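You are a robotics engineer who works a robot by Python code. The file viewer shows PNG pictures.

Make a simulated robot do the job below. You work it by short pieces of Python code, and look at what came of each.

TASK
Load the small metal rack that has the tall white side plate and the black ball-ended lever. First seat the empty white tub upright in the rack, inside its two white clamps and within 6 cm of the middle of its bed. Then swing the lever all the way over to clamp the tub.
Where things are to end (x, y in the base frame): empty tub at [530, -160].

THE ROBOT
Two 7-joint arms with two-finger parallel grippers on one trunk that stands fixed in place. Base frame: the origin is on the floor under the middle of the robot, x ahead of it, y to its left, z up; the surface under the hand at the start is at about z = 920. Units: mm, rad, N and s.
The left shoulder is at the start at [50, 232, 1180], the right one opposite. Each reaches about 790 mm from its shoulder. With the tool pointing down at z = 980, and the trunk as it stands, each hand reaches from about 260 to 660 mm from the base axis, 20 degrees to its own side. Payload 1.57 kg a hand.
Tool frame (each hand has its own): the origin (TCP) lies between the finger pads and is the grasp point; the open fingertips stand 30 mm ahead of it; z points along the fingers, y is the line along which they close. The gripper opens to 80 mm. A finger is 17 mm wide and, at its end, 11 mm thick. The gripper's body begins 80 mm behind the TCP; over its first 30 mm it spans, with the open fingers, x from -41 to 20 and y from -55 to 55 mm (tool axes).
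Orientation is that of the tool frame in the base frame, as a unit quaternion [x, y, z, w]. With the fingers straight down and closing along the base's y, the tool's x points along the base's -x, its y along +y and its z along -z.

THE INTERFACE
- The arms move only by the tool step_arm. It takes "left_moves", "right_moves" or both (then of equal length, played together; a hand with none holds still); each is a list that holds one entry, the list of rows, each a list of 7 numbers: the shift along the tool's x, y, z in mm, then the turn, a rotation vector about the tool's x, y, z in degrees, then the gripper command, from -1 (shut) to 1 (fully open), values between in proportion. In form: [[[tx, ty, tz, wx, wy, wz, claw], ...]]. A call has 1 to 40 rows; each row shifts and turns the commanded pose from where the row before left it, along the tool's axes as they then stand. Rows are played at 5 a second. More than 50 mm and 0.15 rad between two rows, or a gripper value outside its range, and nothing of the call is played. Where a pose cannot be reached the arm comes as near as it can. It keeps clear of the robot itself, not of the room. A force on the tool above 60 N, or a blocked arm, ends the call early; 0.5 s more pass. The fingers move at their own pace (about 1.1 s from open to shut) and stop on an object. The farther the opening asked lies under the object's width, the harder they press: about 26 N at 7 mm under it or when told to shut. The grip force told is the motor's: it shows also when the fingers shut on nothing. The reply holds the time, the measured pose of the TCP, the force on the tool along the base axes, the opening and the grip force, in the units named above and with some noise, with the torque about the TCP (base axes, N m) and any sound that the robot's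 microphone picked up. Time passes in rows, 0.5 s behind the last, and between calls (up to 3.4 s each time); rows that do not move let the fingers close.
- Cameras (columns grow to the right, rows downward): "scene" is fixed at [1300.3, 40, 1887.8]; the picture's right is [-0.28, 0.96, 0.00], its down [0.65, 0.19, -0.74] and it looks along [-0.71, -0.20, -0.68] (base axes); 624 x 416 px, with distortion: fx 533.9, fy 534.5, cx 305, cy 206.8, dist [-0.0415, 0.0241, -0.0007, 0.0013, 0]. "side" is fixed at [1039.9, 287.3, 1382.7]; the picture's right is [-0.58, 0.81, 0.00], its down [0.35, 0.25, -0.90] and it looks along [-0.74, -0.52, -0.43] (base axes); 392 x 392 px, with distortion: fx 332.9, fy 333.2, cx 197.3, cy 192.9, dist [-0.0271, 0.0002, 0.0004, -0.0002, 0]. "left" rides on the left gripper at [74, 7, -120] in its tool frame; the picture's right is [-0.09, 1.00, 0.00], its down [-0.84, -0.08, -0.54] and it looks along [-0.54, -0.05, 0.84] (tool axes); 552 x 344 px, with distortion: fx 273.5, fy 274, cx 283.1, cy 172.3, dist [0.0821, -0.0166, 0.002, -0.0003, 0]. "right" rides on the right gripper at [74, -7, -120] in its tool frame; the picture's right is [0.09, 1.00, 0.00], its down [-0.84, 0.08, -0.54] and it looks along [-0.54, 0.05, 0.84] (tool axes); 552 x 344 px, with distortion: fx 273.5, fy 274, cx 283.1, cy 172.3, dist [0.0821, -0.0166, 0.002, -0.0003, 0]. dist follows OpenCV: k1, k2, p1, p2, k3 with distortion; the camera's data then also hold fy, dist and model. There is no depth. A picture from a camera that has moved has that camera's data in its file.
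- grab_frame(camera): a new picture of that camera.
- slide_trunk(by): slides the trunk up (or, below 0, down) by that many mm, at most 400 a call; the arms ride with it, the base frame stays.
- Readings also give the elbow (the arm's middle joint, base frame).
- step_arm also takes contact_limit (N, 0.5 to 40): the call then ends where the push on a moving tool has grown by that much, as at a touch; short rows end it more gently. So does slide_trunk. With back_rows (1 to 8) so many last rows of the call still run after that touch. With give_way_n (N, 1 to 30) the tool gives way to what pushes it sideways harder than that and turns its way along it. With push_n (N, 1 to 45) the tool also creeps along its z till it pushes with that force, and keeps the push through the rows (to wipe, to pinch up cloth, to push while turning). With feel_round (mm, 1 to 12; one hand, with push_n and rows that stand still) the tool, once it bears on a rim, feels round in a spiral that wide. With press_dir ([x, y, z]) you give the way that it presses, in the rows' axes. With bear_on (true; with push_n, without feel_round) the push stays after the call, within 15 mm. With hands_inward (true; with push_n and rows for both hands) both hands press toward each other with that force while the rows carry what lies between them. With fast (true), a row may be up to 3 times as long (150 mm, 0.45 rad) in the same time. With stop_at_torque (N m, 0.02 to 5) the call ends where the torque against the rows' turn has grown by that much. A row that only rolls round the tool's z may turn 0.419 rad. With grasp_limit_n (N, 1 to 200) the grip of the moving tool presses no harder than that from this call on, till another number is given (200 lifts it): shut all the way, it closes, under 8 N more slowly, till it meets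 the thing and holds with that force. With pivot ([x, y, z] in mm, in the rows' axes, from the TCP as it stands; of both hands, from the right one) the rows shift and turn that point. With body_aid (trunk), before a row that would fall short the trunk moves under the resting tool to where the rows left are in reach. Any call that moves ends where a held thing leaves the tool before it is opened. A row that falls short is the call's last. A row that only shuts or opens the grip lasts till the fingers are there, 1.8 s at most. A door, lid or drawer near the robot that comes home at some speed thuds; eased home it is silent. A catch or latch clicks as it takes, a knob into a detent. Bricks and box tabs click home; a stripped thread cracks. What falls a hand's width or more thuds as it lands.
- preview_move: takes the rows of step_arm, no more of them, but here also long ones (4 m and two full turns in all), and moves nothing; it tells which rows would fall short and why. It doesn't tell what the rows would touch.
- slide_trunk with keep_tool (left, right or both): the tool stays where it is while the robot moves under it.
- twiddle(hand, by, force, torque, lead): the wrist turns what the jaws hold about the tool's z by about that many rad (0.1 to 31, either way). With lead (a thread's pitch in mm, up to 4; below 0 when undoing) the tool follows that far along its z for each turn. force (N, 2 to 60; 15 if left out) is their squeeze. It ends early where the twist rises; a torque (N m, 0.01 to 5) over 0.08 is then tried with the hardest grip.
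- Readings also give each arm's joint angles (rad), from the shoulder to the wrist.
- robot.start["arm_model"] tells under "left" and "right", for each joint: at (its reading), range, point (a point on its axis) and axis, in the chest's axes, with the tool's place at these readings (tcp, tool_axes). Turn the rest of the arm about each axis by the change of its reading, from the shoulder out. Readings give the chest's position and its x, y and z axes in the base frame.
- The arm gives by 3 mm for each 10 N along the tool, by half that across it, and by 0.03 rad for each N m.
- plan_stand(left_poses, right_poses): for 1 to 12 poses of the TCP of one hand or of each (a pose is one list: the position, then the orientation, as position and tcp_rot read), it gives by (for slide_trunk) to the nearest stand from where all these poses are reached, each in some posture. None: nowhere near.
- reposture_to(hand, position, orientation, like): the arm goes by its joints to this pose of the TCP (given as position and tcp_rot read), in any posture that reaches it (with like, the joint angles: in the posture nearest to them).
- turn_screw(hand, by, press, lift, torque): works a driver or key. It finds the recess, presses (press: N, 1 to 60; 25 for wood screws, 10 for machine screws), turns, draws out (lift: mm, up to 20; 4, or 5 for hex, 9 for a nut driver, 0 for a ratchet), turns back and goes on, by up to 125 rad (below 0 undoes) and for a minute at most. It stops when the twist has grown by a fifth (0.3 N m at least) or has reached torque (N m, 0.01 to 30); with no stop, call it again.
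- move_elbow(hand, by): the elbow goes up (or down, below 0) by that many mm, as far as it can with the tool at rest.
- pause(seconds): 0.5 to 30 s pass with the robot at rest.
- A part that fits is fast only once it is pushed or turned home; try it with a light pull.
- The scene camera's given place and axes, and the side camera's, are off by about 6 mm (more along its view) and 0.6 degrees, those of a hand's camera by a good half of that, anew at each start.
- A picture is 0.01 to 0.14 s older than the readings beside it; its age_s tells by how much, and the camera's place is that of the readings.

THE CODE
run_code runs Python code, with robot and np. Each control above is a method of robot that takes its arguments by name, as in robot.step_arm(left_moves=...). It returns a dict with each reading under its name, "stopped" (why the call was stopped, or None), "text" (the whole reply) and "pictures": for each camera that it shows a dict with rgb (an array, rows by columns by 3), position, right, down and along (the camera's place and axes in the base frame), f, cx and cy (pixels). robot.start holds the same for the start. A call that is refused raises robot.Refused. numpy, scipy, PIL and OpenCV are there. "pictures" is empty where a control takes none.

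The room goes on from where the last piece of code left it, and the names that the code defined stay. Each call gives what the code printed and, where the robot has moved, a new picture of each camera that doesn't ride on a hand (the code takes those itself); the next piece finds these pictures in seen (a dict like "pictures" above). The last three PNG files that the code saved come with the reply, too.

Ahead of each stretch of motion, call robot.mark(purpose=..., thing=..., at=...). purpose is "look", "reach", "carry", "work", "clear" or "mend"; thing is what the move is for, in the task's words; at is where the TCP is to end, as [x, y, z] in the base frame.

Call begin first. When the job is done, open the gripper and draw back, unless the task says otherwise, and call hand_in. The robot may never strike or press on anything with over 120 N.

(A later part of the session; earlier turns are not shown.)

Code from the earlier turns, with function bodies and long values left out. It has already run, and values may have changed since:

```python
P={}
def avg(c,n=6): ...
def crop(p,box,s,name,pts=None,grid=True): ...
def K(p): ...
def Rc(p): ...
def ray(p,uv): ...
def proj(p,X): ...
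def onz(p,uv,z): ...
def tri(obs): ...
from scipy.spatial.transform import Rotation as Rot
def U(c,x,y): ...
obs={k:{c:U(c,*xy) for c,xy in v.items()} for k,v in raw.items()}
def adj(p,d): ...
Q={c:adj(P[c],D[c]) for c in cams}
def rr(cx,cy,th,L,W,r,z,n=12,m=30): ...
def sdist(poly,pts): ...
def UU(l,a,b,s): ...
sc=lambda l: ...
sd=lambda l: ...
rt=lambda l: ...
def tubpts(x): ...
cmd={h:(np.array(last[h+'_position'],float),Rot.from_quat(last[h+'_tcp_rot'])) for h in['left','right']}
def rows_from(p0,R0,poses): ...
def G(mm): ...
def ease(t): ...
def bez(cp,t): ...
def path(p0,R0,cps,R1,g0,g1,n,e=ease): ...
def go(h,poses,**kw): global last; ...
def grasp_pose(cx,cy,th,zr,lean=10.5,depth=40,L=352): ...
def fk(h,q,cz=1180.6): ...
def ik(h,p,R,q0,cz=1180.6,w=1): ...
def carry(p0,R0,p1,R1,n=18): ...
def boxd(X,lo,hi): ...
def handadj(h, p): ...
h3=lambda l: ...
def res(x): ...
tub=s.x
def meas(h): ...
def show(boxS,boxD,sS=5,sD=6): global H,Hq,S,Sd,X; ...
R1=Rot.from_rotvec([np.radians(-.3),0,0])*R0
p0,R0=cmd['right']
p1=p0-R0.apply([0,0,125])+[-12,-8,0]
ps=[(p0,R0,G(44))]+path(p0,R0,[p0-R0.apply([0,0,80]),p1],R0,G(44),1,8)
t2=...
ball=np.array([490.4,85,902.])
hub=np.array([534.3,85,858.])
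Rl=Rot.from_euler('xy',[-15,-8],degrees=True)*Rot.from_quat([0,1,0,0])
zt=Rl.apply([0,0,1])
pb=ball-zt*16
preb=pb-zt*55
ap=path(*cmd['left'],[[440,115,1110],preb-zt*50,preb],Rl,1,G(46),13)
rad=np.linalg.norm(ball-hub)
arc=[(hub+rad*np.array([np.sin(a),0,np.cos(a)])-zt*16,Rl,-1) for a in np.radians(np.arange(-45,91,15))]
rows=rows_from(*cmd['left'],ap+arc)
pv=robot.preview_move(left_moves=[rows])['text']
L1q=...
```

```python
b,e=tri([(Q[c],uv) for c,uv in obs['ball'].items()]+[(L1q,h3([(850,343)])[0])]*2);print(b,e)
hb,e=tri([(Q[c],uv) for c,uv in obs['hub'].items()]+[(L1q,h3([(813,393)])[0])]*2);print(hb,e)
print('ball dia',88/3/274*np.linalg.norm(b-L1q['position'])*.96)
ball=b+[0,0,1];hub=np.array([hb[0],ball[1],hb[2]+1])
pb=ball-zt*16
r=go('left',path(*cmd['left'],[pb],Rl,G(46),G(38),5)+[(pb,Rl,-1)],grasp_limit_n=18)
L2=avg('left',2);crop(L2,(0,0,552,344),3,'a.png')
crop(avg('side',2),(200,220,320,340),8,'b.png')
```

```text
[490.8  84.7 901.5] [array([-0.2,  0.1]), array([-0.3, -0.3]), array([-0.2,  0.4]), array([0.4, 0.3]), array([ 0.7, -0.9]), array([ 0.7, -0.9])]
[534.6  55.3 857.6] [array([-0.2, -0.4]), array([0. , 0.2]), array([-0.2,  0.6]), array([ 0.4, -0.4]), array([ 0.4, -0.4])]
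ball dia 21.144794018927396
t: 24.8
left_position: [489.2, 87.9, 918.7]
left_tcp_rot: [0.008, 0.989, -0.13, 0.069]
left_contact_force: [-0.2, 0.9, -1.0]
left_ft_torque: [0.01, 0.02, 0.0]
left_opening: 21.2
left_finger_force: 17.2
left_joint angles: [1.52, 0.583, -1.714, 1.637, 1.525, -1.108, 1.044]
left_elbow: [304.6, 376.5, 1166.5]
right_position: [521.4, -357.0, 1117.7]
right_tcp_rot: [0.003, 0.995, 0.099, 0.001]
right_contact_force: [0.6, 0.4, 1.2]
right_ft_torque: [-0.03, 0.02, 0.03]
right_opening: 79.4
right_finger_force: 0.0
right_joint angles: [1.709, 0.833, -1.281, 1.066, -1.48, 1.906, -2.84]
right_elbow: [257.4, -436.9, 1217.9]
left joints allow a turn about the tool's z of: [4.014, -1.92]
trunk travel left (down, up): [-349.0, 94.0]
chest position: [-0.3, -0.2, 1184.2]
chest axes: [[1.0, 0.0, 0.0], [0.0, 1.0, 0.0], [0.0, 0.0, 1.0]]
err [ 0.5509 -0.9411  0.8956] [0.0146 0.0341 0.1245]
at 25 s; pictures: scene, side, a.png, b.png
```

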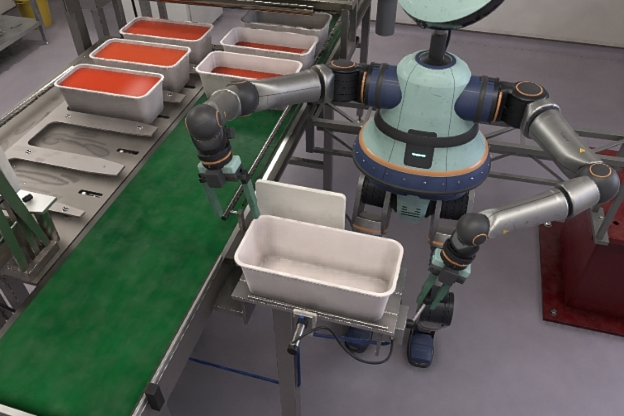

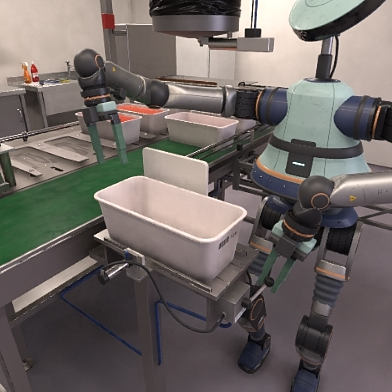

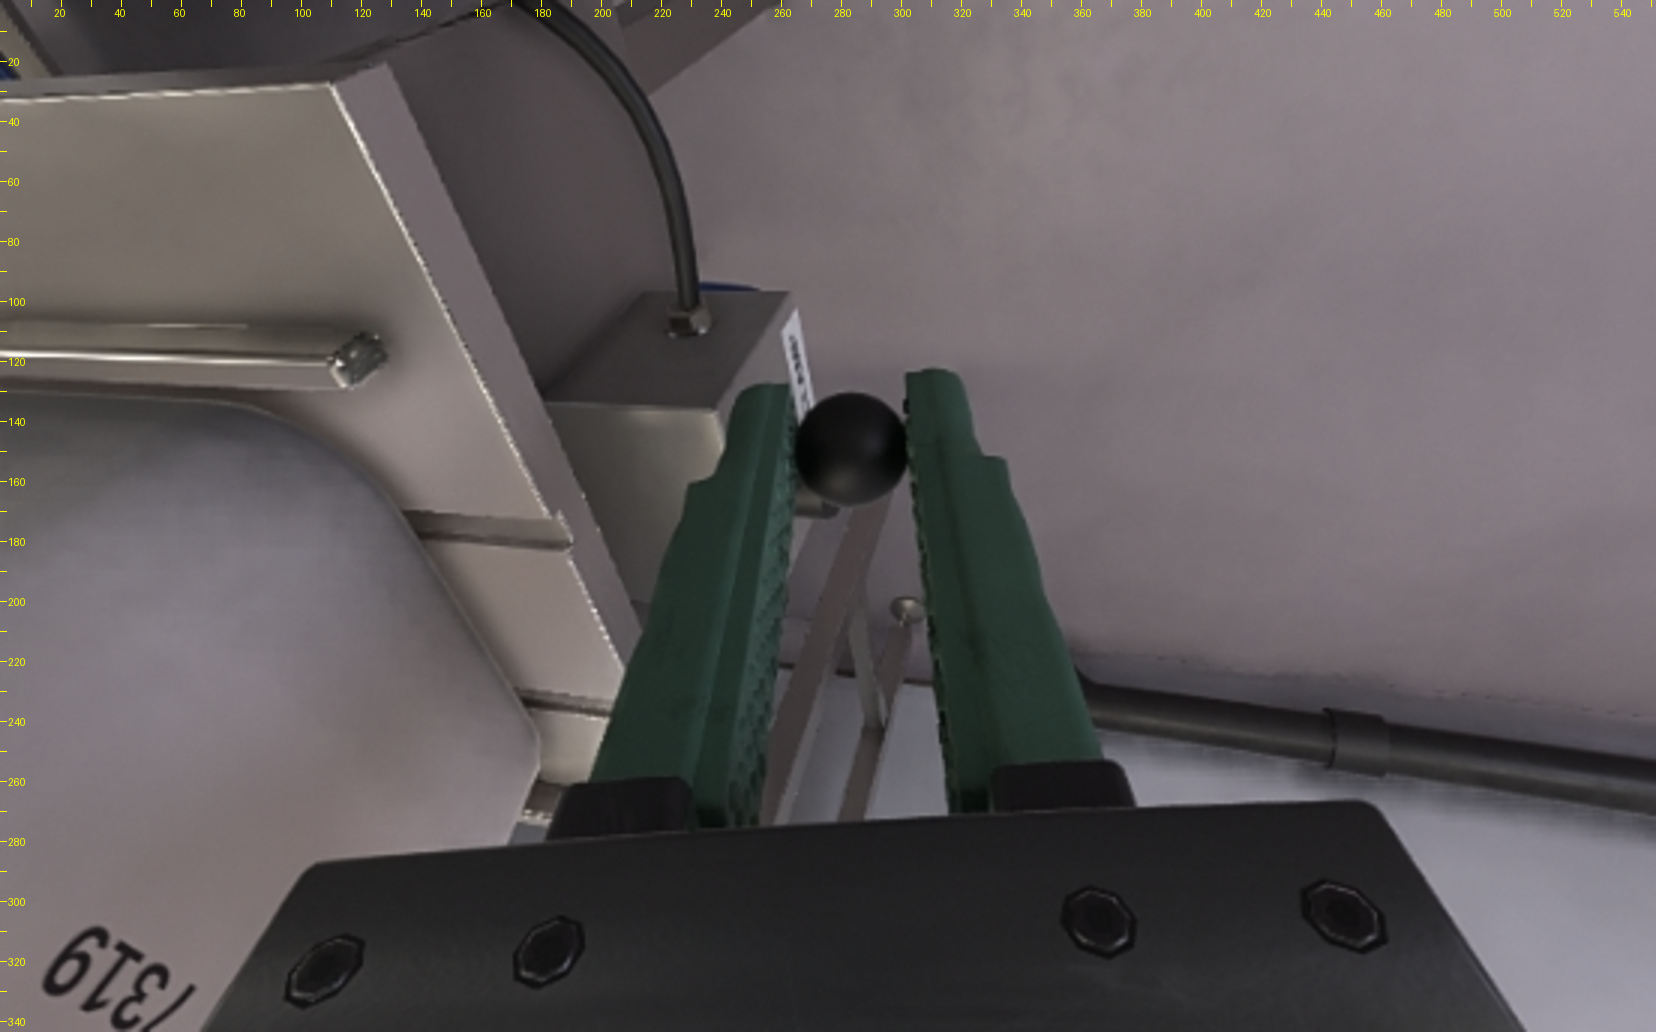

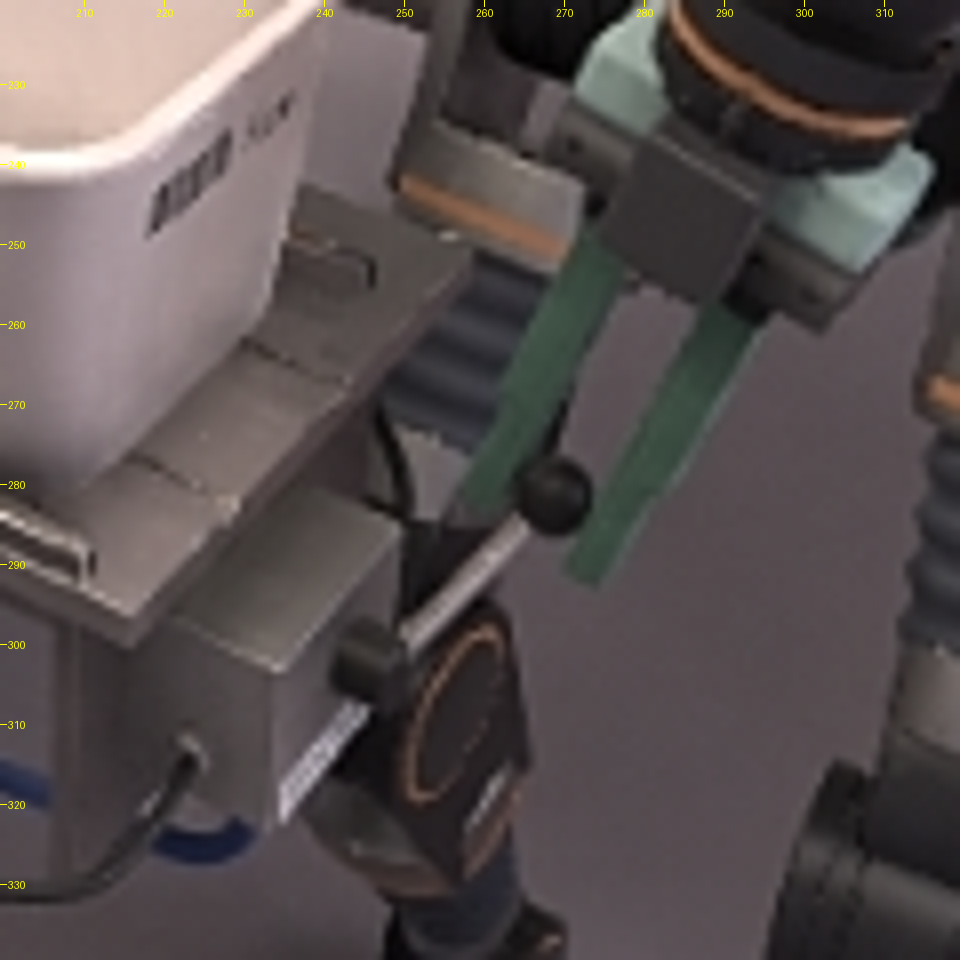

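```python
rad=np.linalg.norm(ball-hub);a0=np.degrees(np.arctan2(*(ball-hub)[[0,2]]));print(rad,a0)
def at(a): a=np.radians(a);return hub+rad*np.array([np.sin(a),0,np.cos(a)])-zt*16
robot.mark(purpose='work',thing='black ball-ended lever',at=[float(v) for v in at(45)])
angs=list(np.linspace(a0,38,20)[1:])+[41,43,45,47,49,51]
r=go('left',[(at(a),Rl,-1) for a in angs],contact_limit=10)
def lev():
    pm,Rm=meas('left');d=pm+Rm.apply([0,0,16])-hub;print('angle',np.degrees(np.arctan2(d[0],d[2])),np.hypot(d[0],d[2]))
    crop(avg('left',2),(0,0,552,344),3,'a.png')
    crop(avg('scene',3),(220,170,440,370),6,'b.png')
    crop(avg('side',3),(85,150,295,350),6,'c.png')
lev()
```

```text
62.013305024002705 -44.934668466725626
t: 30.1
left_position: [575.7, 87.6, 918.4]
left_tcp_rot: [0.007, 0.989, -0.131, 0.066]
left_contact_force: [-5.7, -0.8, 0.3]
left_ft_torque: [-0.06, 0.17, 0.07]
left_opening: 21.2
left_finger_force: 15.2
left_joint angles: [1.473, 0.382, -1.627, 1.136, 1.635, -1.173, 0.719]
left_elbow: [332.1, 323.6, 1155.7]
right_position: [520.8, -357.2, 1117.8]
right_tcp_rot: [0.003, 0.995, 0.099, 0.001]
right_contact_force: [0.2, 0.4, -0.2]
right_ft_torque: [0.05, -0.03, -0.01]
right_opening: 79.4
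right_finger_force: 0.0
right_joint angles: [1.709, 0.834, -1.281, 1.066, -1.48, 1.906, -2.84]
right_elbow: [257.4, -436.9, 1217.9]
left joints allow a turn about the tool's z of: [3.665, -2.269]
trunk travel left (down, up): [-352.0, 91.0]
chest position: [-2.0, -0.5, 1183.9]
chest axes: [[1.0, 0.0, 0.0006], [0.0, 1.0, 0.0002], [-0.0006, -0.0002, 1.0]]
heard: click
stopped in row 24 (left hand): the force on the tool changed by as much as was asked; the commanded pose now lies on the row's line, as far along as the tool got
err [-4.9425 -1.2411  5.4694] [-0.1036  0.3902  0.1852]
angle 44.131505295806335 61.98420176202876
at 30 s; pictures: scene, side, a.png, b.png, c.png
```

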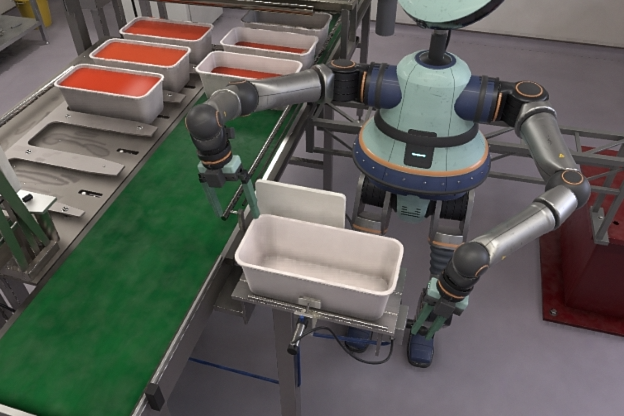

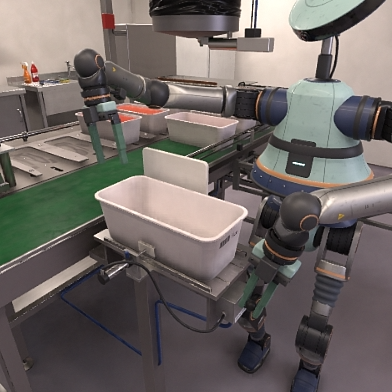

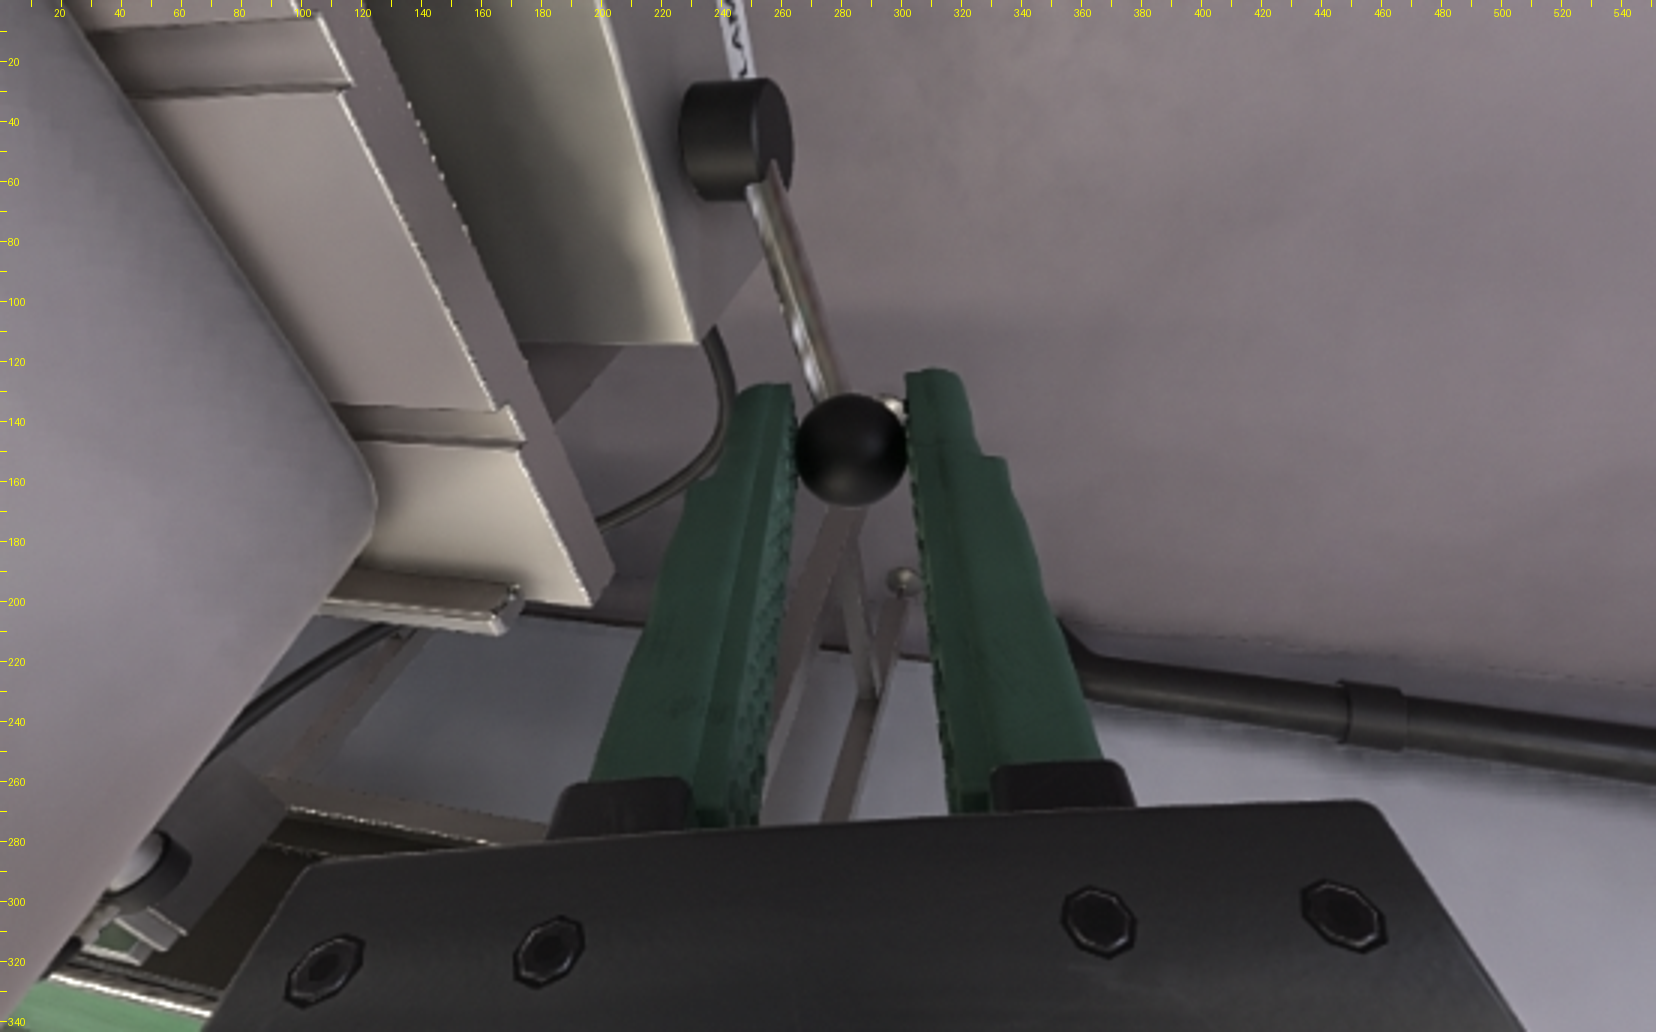

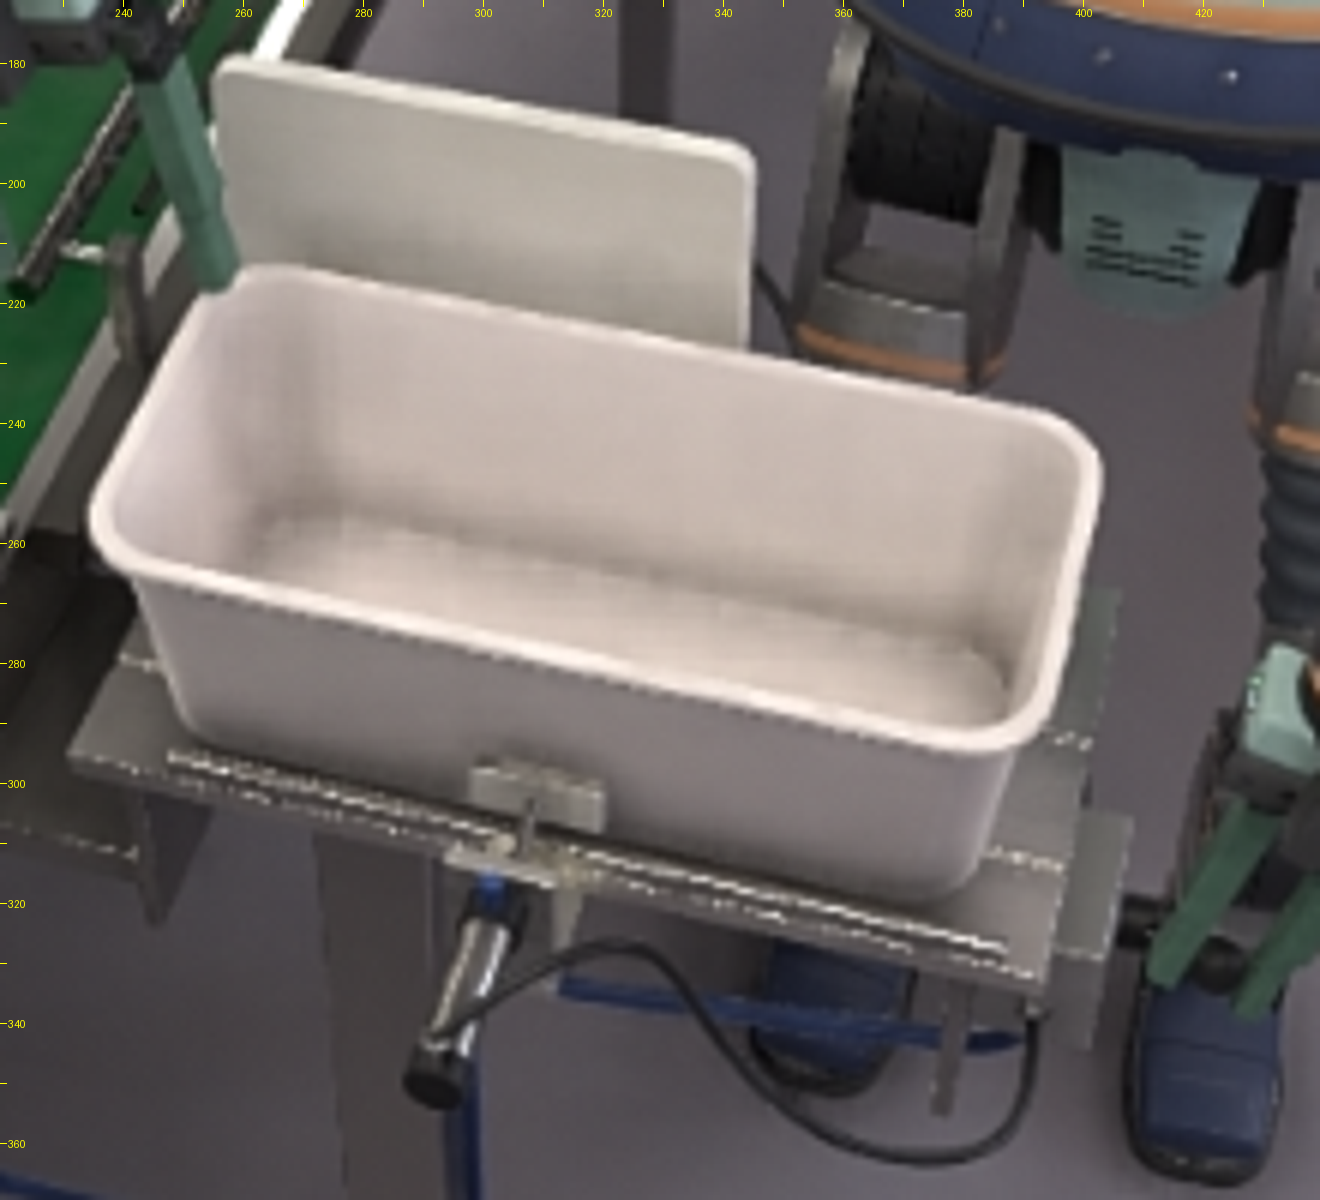

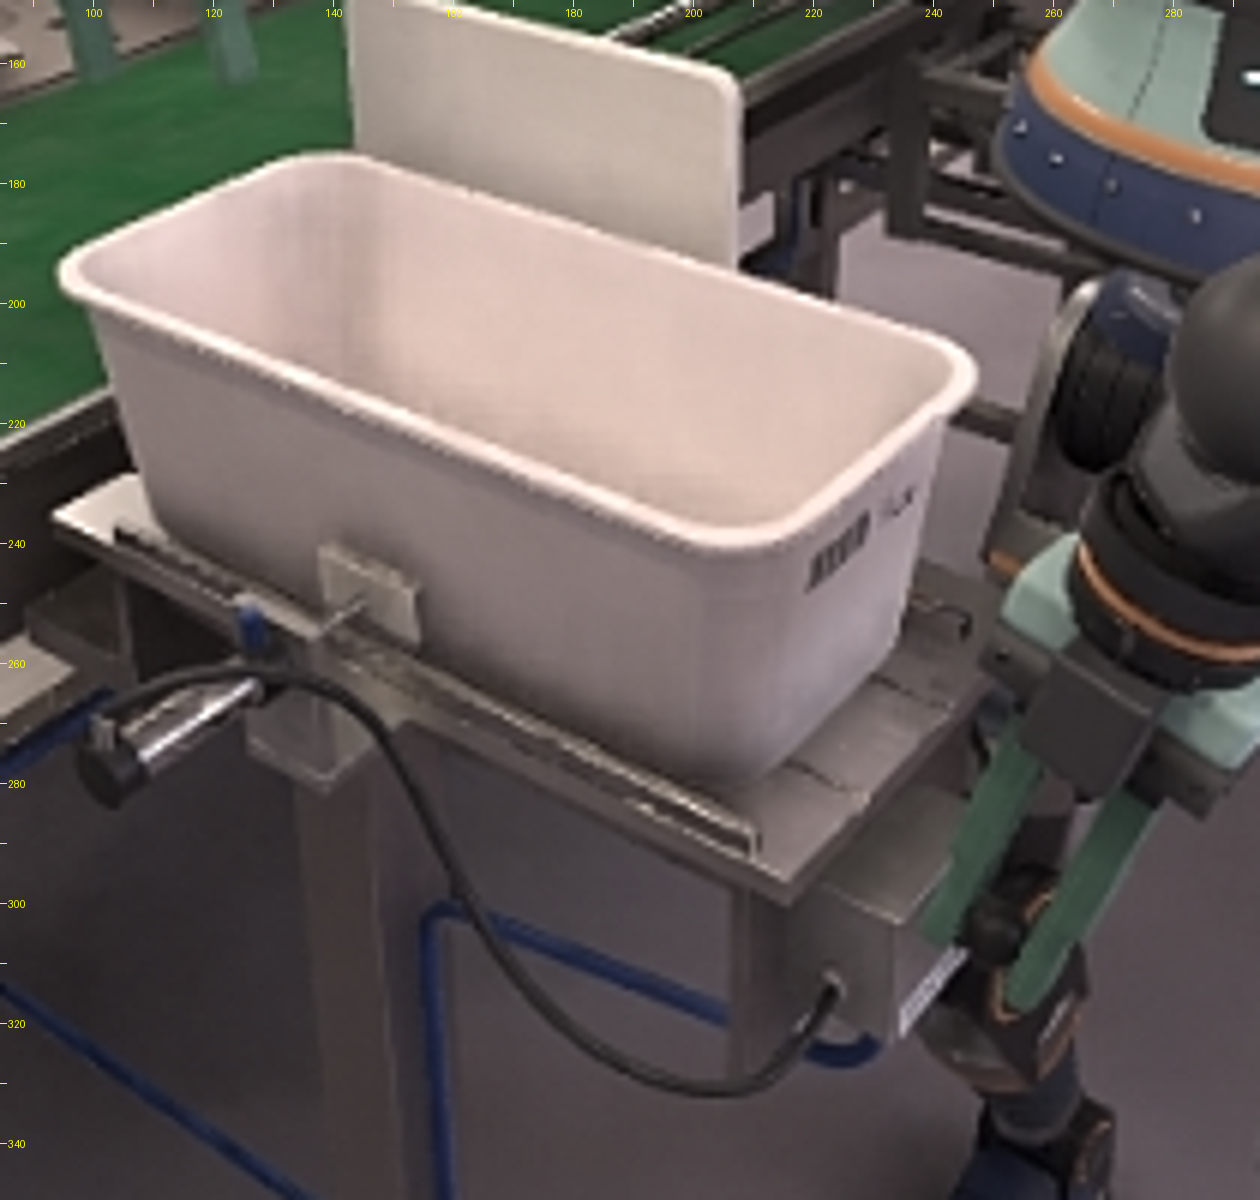

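```python
p0,R0=cmd['left']
p1=p0-zt*140+[-50,20,0]
robot.mark(purpose='clear',thing='black ball-ended lever',at=[float(v) for v in p1])
ps=[(p0,R0,G(42))]+path(p0,R0,[p0-zt*80,p1],R0,G(42),1,8)
pv=robot.preview_move(left_moves=[rows_from(p0,R0,ps)])['text'];print(pv)
if 'every row' in pv:
    r=go('left',ps)
    bexp=at(45)+zt*16
    t2[:3]=[531.5,-162,np.pi/2];X=np.r_[tubpts(t2)[::3],[bexp]]
    Lf=avg('left',3);Rf=avg('right',3)
    crop(np.vstack([Lf['rgb'],Rf['rgb']]),(0,0,552,688),2,'a.png',proj(handadj('left',Lf),[bexp]))
    crop(avg('scene',3),(220,170,440,370),6,'b.png',proj(Q['scene'],X))
    crop(avg('side',3),(85,150,295,350),6,'c.png',proj(Q['side'],X))
```

```text
every row is in reach
t: 33.5
left_position: [505.8, 143.7, 1052.3]
left_tcp_rot: [0.007, 0.989, -0.133, 0.071]
left_contact_force: [-0.2, 0.4, -0.3]
left_ft_torque: [-0.02, 0.03, 0.01]
left_opening: 80.0
left_finger_force: 0.0
left_joint angles: [1.714, 0.703, -1.543, 1.587, 1.742, -1.393, 0.874]
left_elbow: [284.6, 406.4, 1220.3]
right_position: [521.4, -356.8, 1117.7]
right_tcp_rot: [0.003, 0.995, 0.099, 0.001]
right_contact_force: [0.1, 0.4, 0.2]
right_ft_torque: [-0.01, -0.01, -0.02]
right_opening: 79.4
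right_finger_force: 0.1
right_joint angles: [1.709, 0.833, -1.281, 1.066, -1.48, 1.906, -2.84]
right_elbow: [257.4, -436.9, 1217.9]
left joints allow a turn about the tool's z of: [3.84, -2.094]
trunk travel left (down, up): [-352.0, 91.0]
chest position: [0.1, 0.4, 1184.7]
chest axes: [[1.0, 0.0, 0.0], [0.0, 1.0, -0.0001], [0.0, 0.0001, 1.0]]
err [-1.0797 -0.1347 -0.0136] [-0.2306 -0.5649  0.0599]
at 34 s; pictures: scene, side, a.png, b.png, c.png
```

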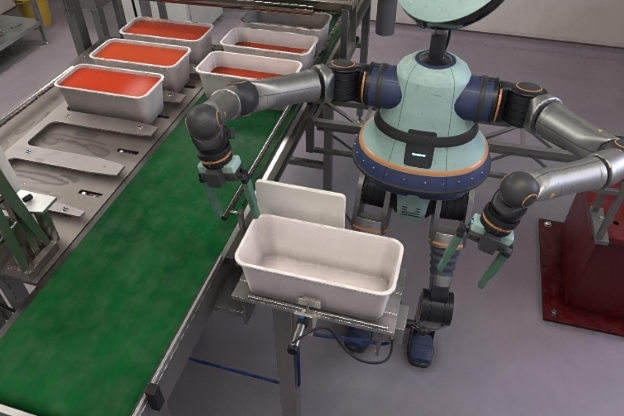

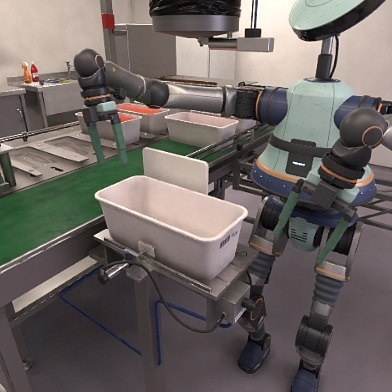

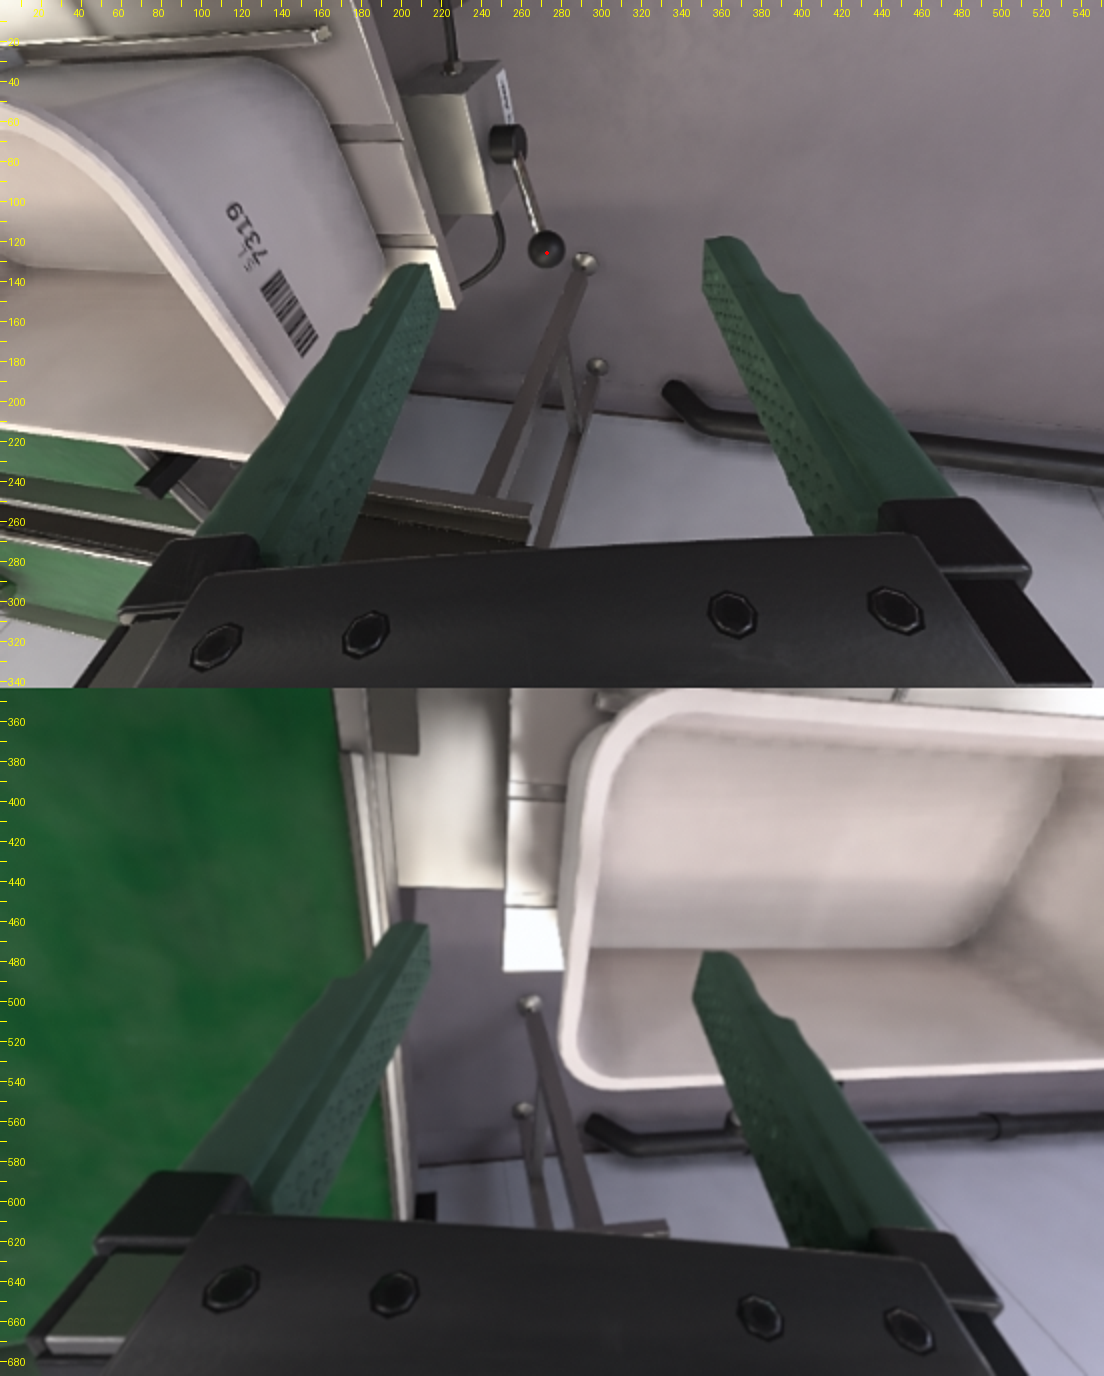

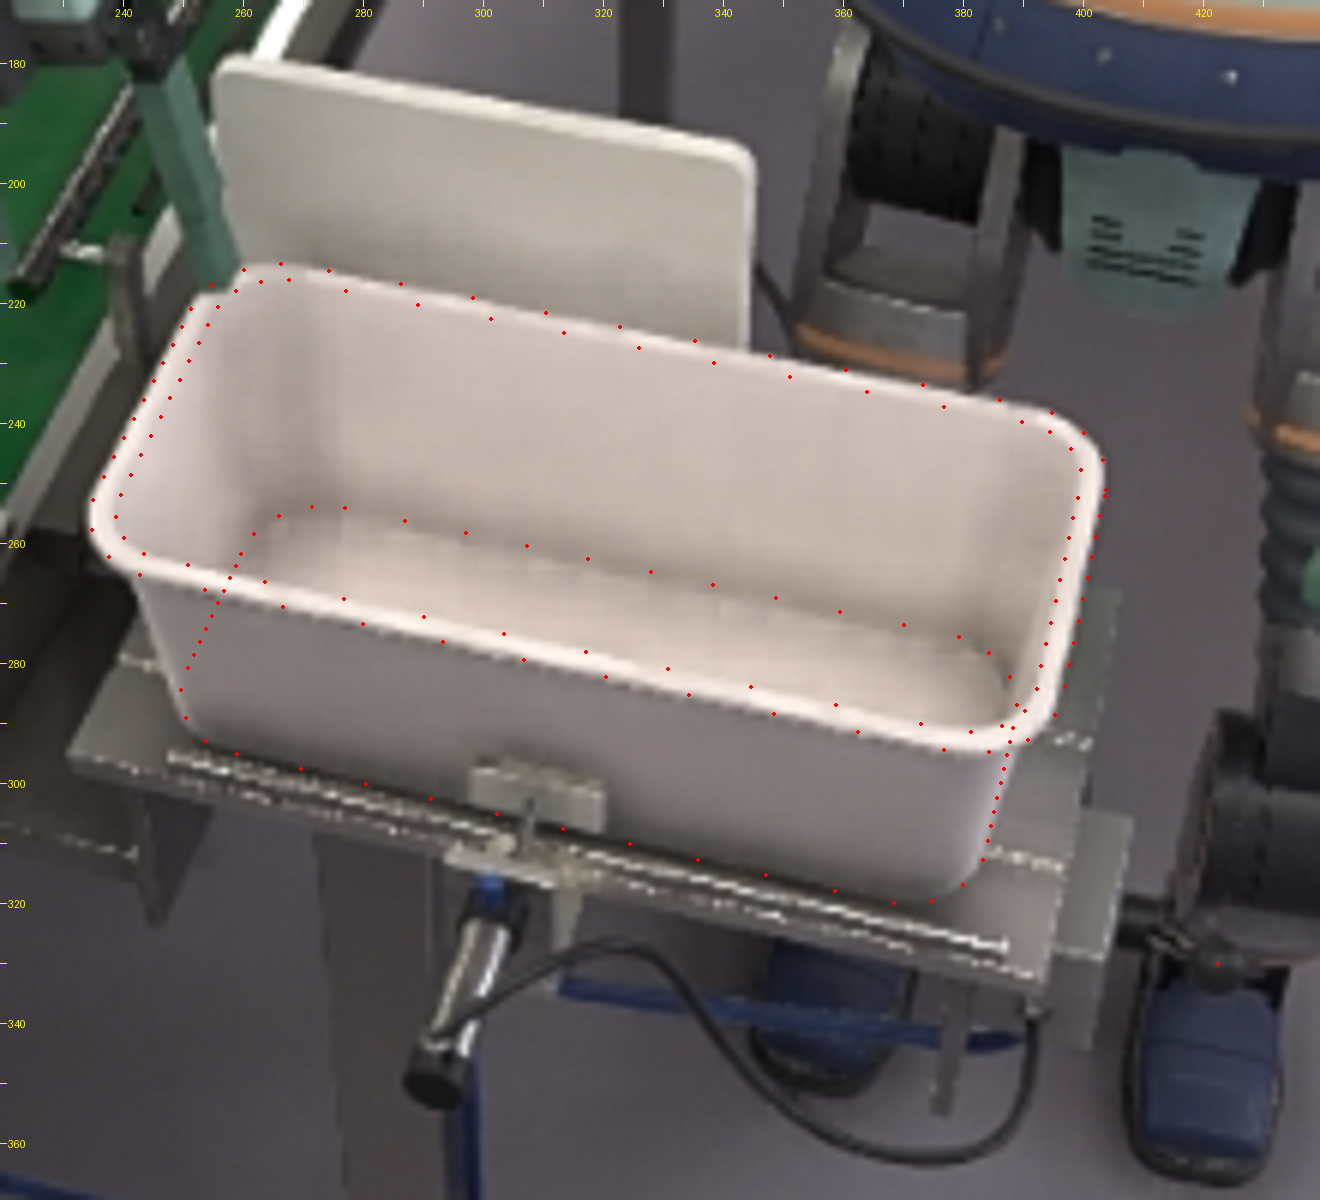

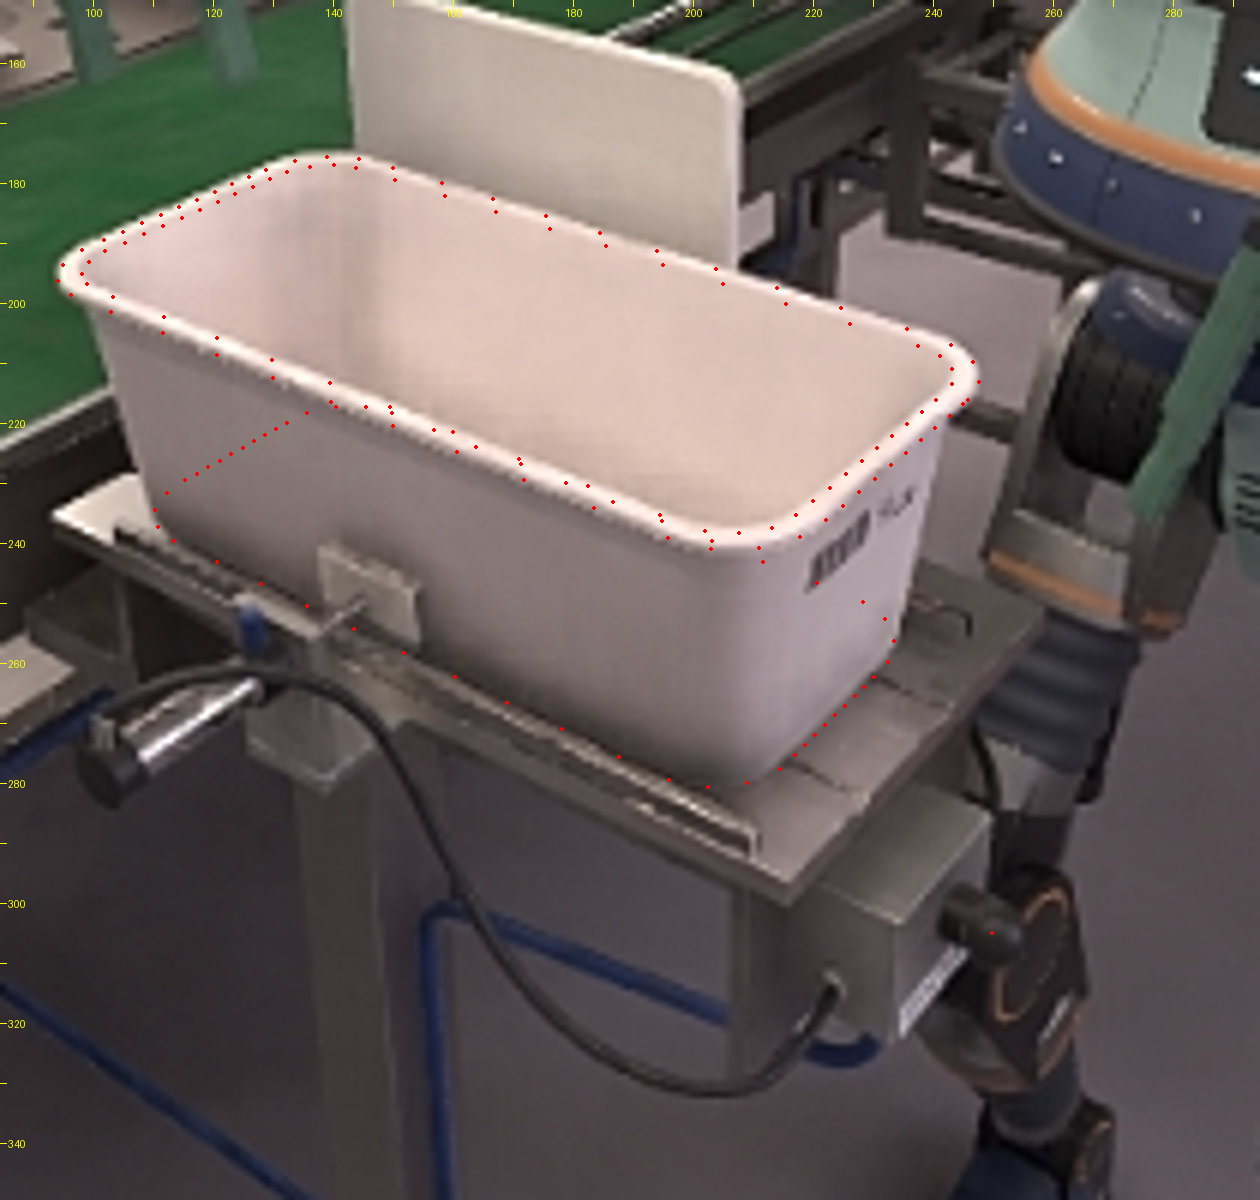

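Request:
hand_in()

```text
Handed in.
```

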